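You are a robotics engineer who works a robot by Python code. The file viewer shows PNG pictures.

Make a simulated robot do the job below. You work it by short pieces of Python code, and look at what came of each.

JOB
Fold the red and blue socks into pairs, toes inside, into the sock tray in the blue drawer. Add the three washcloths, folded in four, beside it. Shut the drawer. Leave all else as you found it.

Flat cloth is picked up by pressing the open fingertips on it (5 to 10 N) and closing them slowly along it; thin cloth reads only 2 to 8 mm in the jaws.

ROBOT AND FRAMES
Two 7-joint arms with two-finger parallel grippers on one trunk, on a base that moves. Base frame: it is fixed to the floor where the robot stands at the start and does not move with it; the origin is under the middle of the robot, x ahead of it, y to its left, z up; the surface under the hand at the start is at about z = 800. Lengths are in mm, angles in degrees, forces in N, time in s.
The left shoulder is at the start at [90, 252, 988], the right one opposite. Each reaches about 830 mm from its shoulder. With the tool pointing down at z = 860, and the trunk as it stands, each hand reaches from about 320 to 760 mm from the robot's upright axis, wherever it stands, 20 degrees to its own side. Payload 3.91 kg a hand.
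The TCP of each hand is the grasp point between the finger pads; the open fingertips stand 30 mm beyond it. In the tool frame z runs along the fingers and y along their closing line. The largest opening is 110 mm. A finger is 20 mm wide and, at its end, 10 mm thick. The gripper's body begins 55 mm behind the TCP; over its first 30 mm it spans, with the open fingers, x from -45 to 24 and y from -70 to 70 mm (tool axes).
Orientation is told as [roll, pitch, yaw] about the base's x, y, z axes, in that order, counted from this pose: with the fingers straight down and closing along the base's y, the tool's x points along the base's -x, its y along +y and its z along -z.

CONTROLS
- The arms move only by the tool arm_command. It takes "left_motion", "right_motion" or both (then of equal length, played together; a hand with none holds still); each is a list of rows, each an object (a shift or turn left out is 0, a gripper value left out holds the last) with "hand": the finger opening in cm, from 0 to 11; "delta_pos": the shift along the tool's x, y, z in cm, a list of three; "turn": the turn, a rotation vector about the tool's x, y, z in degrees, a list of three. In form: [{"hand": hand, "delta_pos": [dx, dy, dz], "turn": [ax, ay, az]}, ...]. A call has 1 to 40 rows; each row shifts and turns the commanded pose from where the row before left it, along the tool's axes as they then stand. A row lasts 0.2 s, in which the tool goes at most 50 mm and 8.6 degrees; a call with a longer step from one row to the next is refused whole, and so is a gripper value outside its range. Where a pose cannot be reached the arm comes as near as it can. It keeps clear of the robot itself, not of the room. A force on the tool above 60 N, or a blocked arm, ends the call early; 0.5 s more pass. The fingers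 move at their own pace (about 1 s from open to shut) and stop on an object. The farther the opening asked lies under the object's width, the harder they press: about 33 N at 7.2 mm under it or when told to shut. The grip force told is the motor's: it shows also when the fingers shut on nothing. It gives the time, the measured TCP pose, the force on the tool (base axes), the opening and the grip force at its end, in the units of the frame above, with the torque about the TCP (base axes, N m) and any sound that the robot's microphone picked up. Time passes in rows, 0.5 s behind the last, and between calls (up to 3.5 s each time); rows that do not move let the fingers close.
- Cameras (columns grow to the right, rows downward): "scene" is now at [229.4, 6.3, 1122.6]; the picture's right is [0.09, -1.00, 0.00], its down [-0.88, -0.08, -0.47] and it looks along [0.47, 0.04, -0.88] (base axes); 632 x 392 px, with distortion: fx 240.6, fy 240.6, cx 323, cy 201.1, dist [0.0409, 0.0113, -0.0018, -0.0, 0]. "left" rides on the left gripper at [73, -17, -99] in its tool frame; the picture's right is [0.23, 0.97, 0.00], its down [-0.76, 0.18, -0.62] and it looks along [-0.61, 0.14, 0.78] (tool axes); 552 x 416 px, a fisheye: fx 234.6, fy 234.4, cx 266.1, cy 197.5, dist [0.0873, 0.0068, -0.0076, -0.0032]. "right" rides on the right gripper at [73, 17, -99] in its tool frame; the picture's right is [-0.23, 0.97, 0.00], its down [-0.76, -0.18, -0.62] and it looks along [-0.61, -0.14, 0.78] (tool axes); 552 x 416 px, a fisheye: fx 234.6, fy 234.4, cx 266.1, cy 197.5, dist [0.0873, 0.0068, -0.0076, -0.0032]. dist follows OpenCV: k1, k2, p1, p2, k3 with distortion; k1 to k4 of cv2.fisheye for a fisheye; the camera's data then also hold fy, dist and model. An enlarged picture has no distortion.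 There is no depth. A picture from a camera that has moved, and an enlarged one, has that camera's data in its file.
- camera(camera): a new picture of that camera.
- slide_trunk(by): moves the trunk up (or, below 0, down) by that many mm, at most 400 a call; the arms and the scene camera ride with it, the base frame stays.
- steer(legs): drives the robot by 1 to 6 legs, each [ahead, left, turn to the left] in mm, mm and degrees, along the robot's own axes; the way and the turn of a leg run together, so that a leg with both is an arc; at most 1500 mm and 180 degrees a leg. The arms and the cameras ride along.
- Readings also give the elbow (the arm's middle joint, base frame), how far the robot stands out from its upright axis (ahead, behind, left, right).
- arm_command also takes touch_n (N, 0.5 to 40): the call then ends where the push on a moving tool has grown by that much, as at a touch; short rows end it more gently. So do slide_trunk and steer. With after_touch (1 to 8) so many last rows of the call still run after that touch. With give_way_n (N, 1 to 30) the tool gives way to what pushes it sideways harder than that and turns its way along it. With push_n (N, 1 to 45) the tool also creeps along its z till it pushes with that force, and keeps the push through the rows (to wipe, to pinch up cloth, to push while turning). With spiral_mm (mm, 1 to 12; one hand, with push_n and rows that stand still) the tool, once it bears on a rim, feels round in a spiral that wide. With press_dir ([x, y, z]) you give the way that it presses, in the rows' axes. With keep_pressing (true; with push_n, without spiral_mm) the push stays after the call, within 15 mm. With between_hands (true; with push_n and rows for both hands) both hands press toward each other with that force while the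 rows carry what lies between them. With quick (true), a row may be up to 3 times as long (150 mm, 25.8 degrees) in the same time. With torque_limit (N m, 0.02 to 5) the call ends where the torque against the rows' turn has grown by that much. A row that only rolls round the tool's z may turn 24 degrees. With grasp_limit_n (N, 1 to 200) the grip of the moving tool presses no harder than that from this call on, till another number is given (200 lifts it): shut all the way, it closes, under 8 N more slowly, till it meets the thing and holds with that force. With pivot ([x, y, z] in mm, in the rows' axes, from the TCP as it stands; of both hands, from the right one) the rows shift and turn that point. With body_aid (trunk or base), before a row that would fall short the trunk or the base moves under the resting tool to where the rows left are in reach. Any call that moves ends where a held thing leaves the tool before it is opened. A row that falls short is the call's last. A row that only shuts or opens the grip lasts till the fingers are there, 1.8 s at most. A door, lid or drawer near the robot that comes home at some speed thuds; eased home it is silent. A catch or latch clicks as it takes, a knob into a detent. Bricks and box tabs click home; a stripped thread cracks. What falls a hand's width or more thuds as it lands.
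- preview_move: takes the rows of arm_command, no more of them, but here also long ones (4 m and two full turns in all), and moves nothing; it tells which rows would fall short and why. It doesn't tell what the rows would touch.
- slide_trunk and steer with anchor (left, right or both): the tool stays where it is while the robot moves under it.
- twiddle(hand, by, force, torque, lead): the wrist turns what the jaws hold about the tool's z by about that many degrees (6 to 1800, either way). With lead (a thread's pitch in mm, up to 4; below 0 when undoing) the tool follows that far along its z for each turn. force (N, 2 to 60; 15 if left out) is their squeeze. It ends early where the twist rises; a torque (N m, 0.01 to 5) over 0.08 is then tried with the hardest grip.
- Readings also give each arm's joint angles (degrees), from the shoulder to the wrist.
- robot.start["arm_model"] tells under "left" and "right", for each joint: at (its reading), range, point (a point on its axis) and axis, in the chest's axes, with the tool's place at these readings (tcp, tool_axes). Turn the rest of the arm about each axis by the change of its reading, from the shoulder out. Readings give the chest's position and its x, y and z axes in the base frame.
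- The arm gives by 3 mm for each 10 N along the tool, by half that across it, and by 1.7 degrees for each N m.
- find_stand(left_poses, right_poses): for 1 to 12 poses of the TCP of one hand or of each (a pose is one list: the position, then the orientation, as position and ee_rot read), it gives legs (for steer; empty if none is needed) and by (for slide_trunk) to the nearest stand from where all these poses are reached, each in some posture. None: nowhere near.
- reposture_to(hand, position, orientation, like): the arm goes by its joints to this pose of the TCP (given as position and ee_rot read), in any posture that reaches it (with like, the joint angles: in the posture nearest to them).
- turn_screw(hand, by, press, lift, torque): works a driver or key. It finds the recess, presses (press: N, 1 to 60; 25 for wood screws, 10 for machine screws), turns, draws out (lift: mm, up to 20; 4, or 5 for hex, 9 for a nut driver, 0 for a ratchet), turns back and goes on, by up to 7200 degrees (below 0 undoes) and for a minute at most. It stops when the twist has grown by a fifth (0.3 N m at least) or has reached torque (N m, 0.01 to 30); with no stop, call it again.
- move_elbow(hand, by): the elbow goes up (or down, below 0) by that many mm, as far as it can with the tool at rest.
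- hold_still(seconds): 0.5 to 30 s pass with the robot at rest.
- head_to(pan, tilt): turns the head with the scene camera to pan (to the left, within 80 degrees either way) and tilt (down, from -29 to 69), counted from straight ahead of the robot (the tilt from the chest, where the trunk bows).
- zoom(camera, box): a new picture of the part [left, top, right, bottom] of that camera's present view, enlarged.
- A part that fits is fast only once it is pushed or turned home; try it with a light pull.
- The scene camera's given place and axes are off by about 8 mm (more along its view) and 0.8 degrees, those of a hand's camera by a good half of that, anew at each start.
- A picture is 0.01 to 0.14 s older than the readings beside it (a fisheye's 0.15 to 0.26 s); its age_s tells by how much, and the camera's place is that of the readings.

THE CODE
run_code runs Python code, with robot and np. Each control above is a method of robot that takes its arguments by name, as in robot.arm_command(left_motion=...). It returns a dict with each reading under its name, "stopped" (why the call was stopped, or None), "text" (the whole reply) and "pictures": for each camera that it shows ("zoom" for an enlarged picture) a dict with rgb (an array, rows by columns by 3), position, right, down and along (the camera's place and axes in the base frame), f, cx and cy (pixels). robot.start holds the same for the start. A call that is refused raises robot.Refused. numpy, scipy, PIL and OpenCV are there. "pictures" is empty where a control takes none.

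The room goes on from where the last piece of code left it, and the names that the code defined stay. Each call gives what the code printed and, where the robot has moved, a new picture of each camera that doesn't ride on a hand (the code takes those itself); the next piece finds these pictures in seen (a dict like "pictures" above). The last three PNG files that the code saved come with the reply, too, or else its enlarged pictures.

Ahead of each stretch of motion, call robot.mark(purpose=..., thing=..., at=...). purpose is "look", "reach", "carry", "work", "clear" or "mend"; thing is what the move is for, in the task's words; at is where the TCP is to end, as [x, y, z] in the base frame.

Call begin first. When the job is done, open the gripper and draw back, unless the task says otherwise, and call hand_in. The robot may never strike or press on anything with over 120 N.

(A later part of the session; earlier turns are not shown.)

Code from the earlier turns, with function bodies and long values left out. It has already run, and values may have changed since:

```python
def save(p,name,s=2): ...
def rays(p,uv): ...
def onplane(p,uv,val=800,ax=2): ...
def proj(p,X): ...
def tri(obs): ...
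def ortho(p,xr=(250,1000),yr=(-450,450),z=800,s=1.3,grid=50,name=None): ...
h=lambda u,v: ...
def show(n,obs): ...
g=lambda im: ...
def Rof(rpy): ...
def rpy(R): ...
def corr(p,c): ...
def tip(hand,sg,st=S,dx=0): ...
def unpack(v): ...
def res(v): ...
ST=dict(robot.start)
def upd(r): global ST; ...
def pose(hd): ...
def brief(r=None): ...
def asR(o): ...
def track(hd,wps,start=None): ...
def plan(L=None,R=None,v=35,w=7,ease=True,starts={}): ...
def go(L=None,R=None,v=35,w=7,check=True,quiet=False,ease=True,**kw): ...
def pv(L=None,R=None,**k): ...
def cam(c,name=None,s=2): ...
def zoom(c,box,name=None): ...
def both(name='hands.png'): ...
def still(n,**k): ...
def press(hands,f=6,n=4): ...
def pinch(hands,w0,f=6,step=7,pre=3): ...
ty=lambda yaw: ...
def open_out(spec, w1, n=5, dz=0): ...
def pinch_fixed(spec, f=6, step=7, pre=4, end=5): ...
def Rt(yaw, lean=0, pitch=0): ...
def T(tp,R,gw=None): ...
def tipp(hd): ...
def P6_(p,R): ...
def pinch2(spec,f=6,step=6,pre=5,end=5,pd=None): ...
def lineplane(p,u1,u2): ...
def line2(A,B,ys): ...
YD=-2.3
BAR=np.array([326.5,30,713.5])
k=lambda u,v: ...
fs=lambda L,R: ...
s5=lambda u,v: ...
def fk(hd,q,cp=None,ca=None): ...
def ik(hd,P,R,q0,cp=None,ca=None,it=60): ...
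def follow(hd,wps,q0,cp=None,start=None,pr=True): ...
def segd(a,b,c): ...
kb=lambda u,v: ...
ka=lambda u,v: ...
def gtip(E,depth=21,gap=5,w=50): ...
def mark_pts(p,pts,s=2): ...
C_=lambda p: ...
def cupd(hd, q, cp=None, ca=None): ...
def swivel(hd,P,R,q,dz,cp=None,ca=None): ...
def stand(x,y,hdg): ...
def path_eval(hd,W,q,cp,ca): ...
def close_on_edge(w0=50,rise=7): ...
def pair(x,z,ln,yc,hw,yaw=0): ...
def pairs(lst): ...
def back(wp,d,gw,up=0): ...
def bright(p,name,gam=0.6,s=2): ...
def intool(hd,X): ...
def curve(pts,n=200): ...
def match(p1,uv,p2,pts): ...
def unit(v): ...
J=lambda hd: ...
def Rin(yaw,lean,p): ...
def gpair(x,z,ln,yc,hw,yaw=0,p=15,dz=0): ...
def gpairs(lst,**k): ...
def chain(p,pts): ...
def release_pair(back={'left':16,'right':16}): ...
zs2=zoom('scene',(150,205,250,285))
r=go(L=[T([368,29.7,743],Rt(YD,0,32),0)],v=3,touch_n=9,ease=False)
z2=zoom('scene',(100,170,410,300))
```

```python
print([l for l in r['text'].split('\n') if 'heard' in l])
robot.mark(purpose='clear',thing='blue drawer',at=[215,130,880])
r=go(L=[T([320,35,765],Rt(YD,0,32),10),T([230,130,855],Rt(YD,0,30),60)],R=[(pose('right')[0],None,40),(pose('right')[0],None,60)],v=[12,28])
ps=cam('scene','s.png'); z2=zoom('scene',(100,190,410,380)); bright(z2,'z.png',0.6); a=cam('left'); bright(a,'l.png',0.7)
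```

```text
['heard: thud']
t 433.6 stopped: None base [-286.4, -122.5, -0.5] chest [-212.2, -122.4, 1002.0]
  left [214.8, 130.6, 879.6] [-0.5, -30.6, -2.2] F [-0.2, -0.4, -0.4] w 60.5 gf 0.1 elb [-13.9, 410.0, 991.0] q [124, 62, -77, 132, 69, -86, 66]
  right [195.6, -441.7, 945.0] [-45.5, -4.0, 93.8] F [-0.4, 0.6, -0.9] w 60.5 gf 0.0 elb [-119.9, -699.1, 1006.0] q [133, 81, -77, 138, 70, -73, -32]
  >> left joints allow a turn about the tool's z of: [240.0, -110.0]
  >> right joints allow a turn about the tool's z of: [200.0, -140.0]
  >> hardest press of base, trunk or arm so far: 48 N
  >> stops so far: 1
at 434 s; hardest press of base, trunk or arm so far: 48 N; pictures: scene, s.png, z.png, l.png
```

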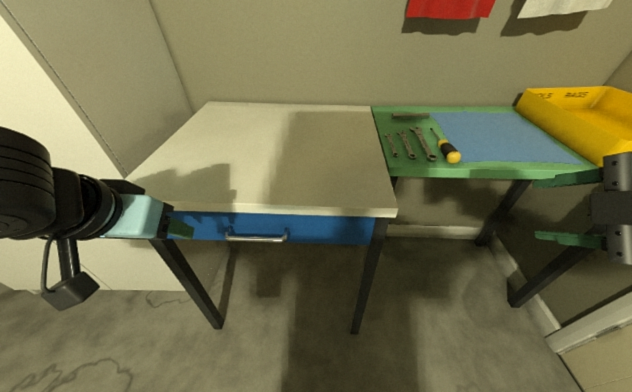

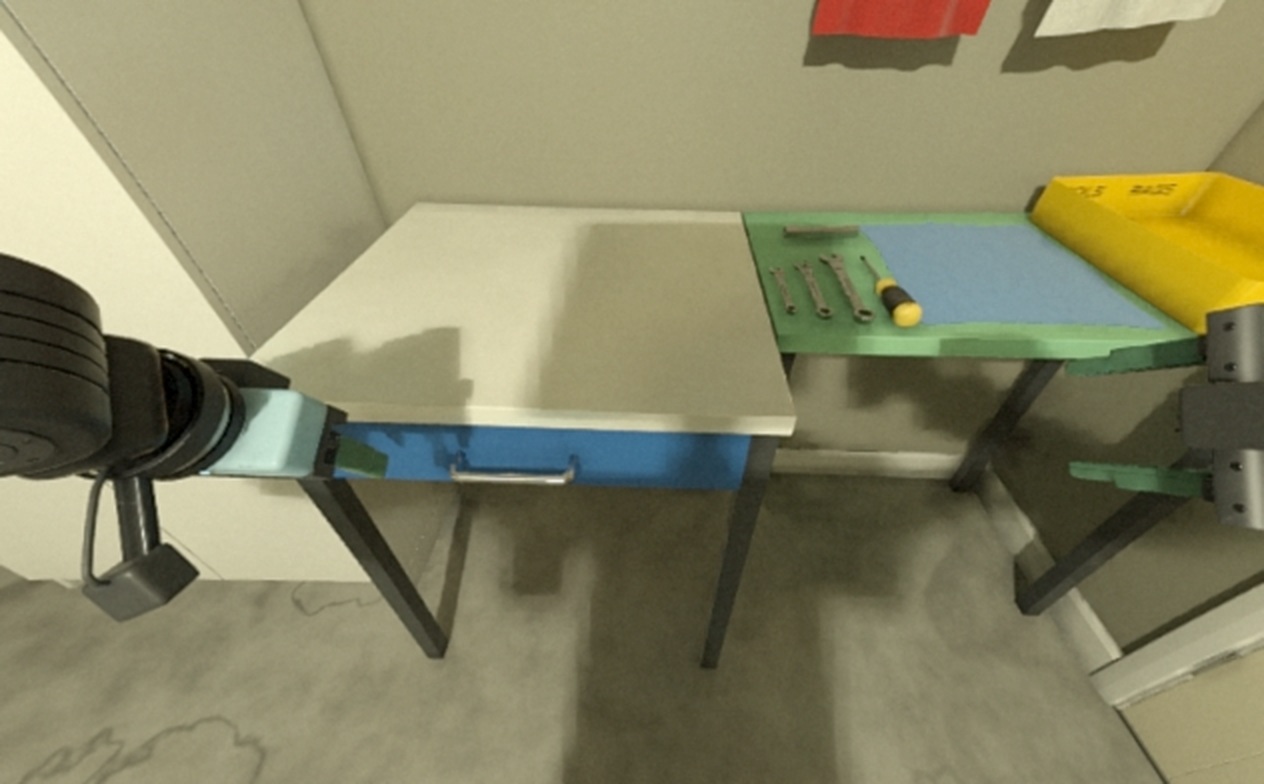

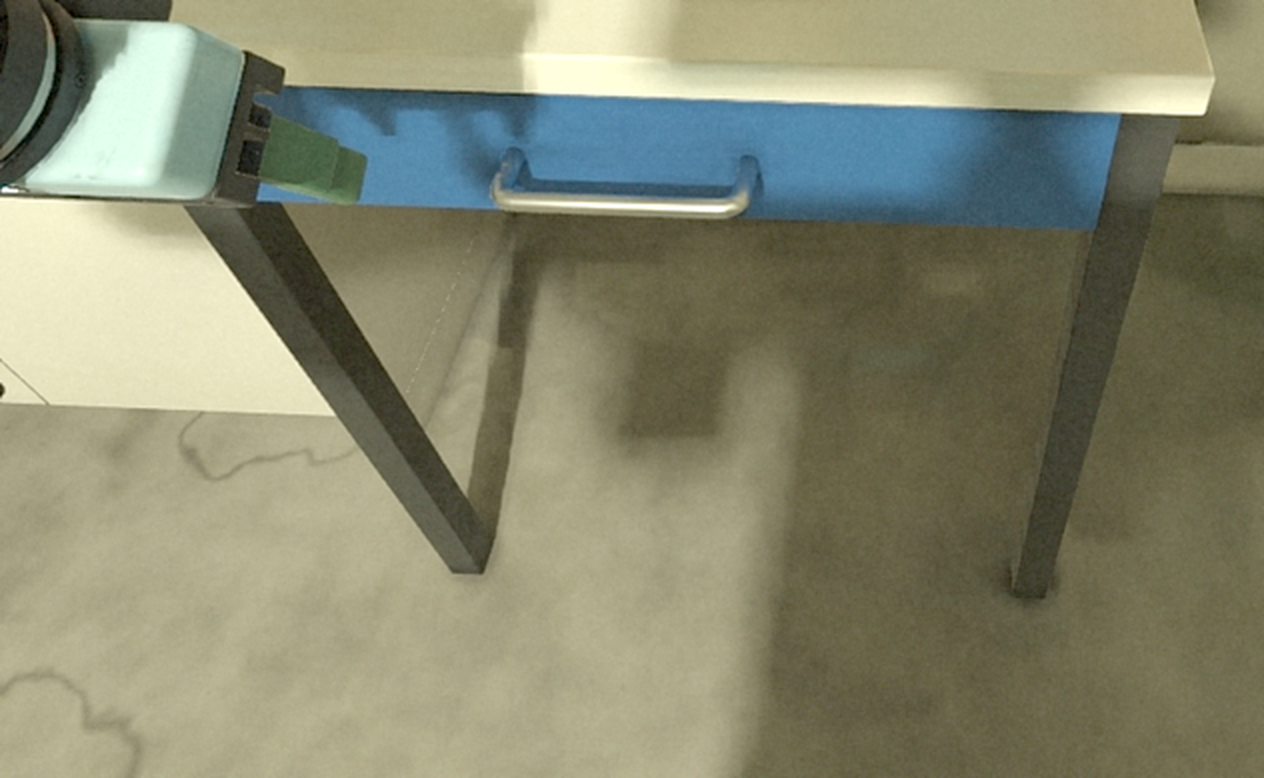

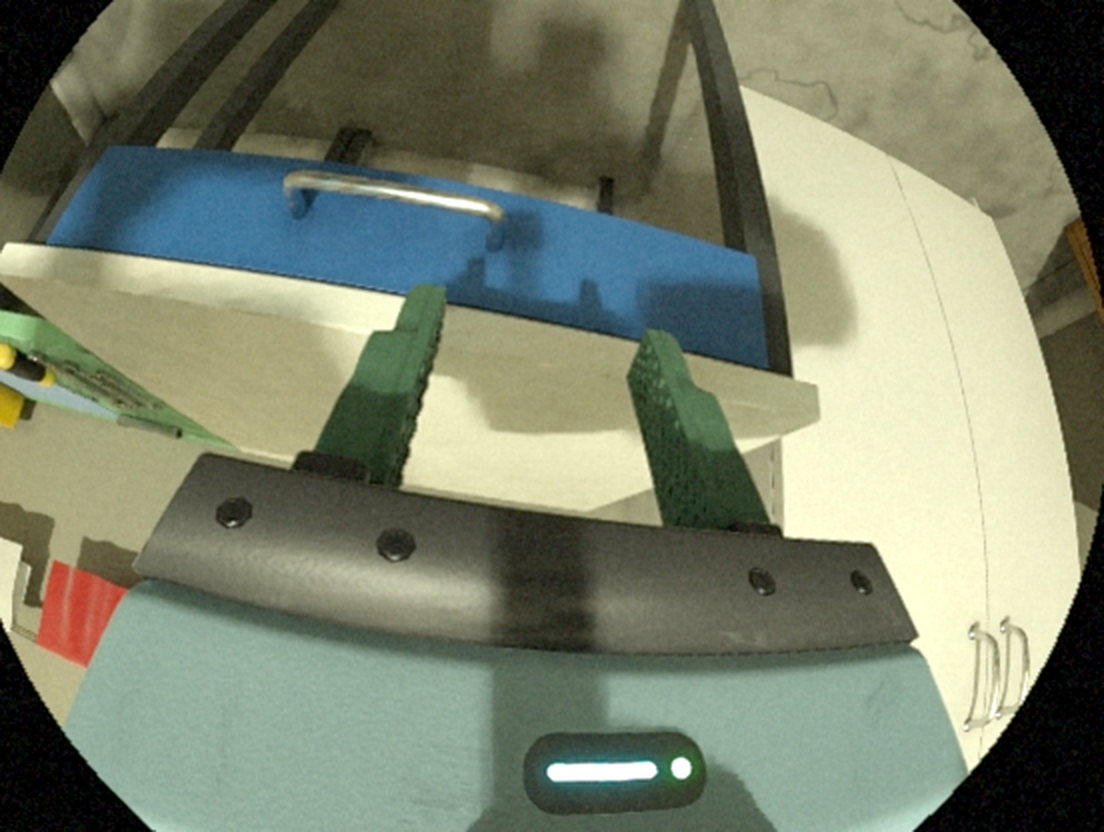

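```python
P1=tri([(z2,h(497,192)),(a,h(497,213))]); P2=tri([(z2,h(742,203)),(a,h(290,180))]); print(P1,P2,(P1[0]+P2[0])/2,BAR)
print(onplane(z2,[h(620,206)],713.5))
```

```text
(array([340.1, 104.8, 709.3]), [0.03600570445344042, 0.01525366100583589]) (array([335.3, -38. , 707. ]), [0.6368922104720961, 0.5383798320804064]) [337.7  33.4 708.1] [326.5  30.  713.5]
[[326.6  29.7 713.5]]
at 434 s; hardest press of base, trunk or arm so far: 48 N; pictures: none, as the robot has not moved
```

Request:
hand_in()

```text
Handed in.
```

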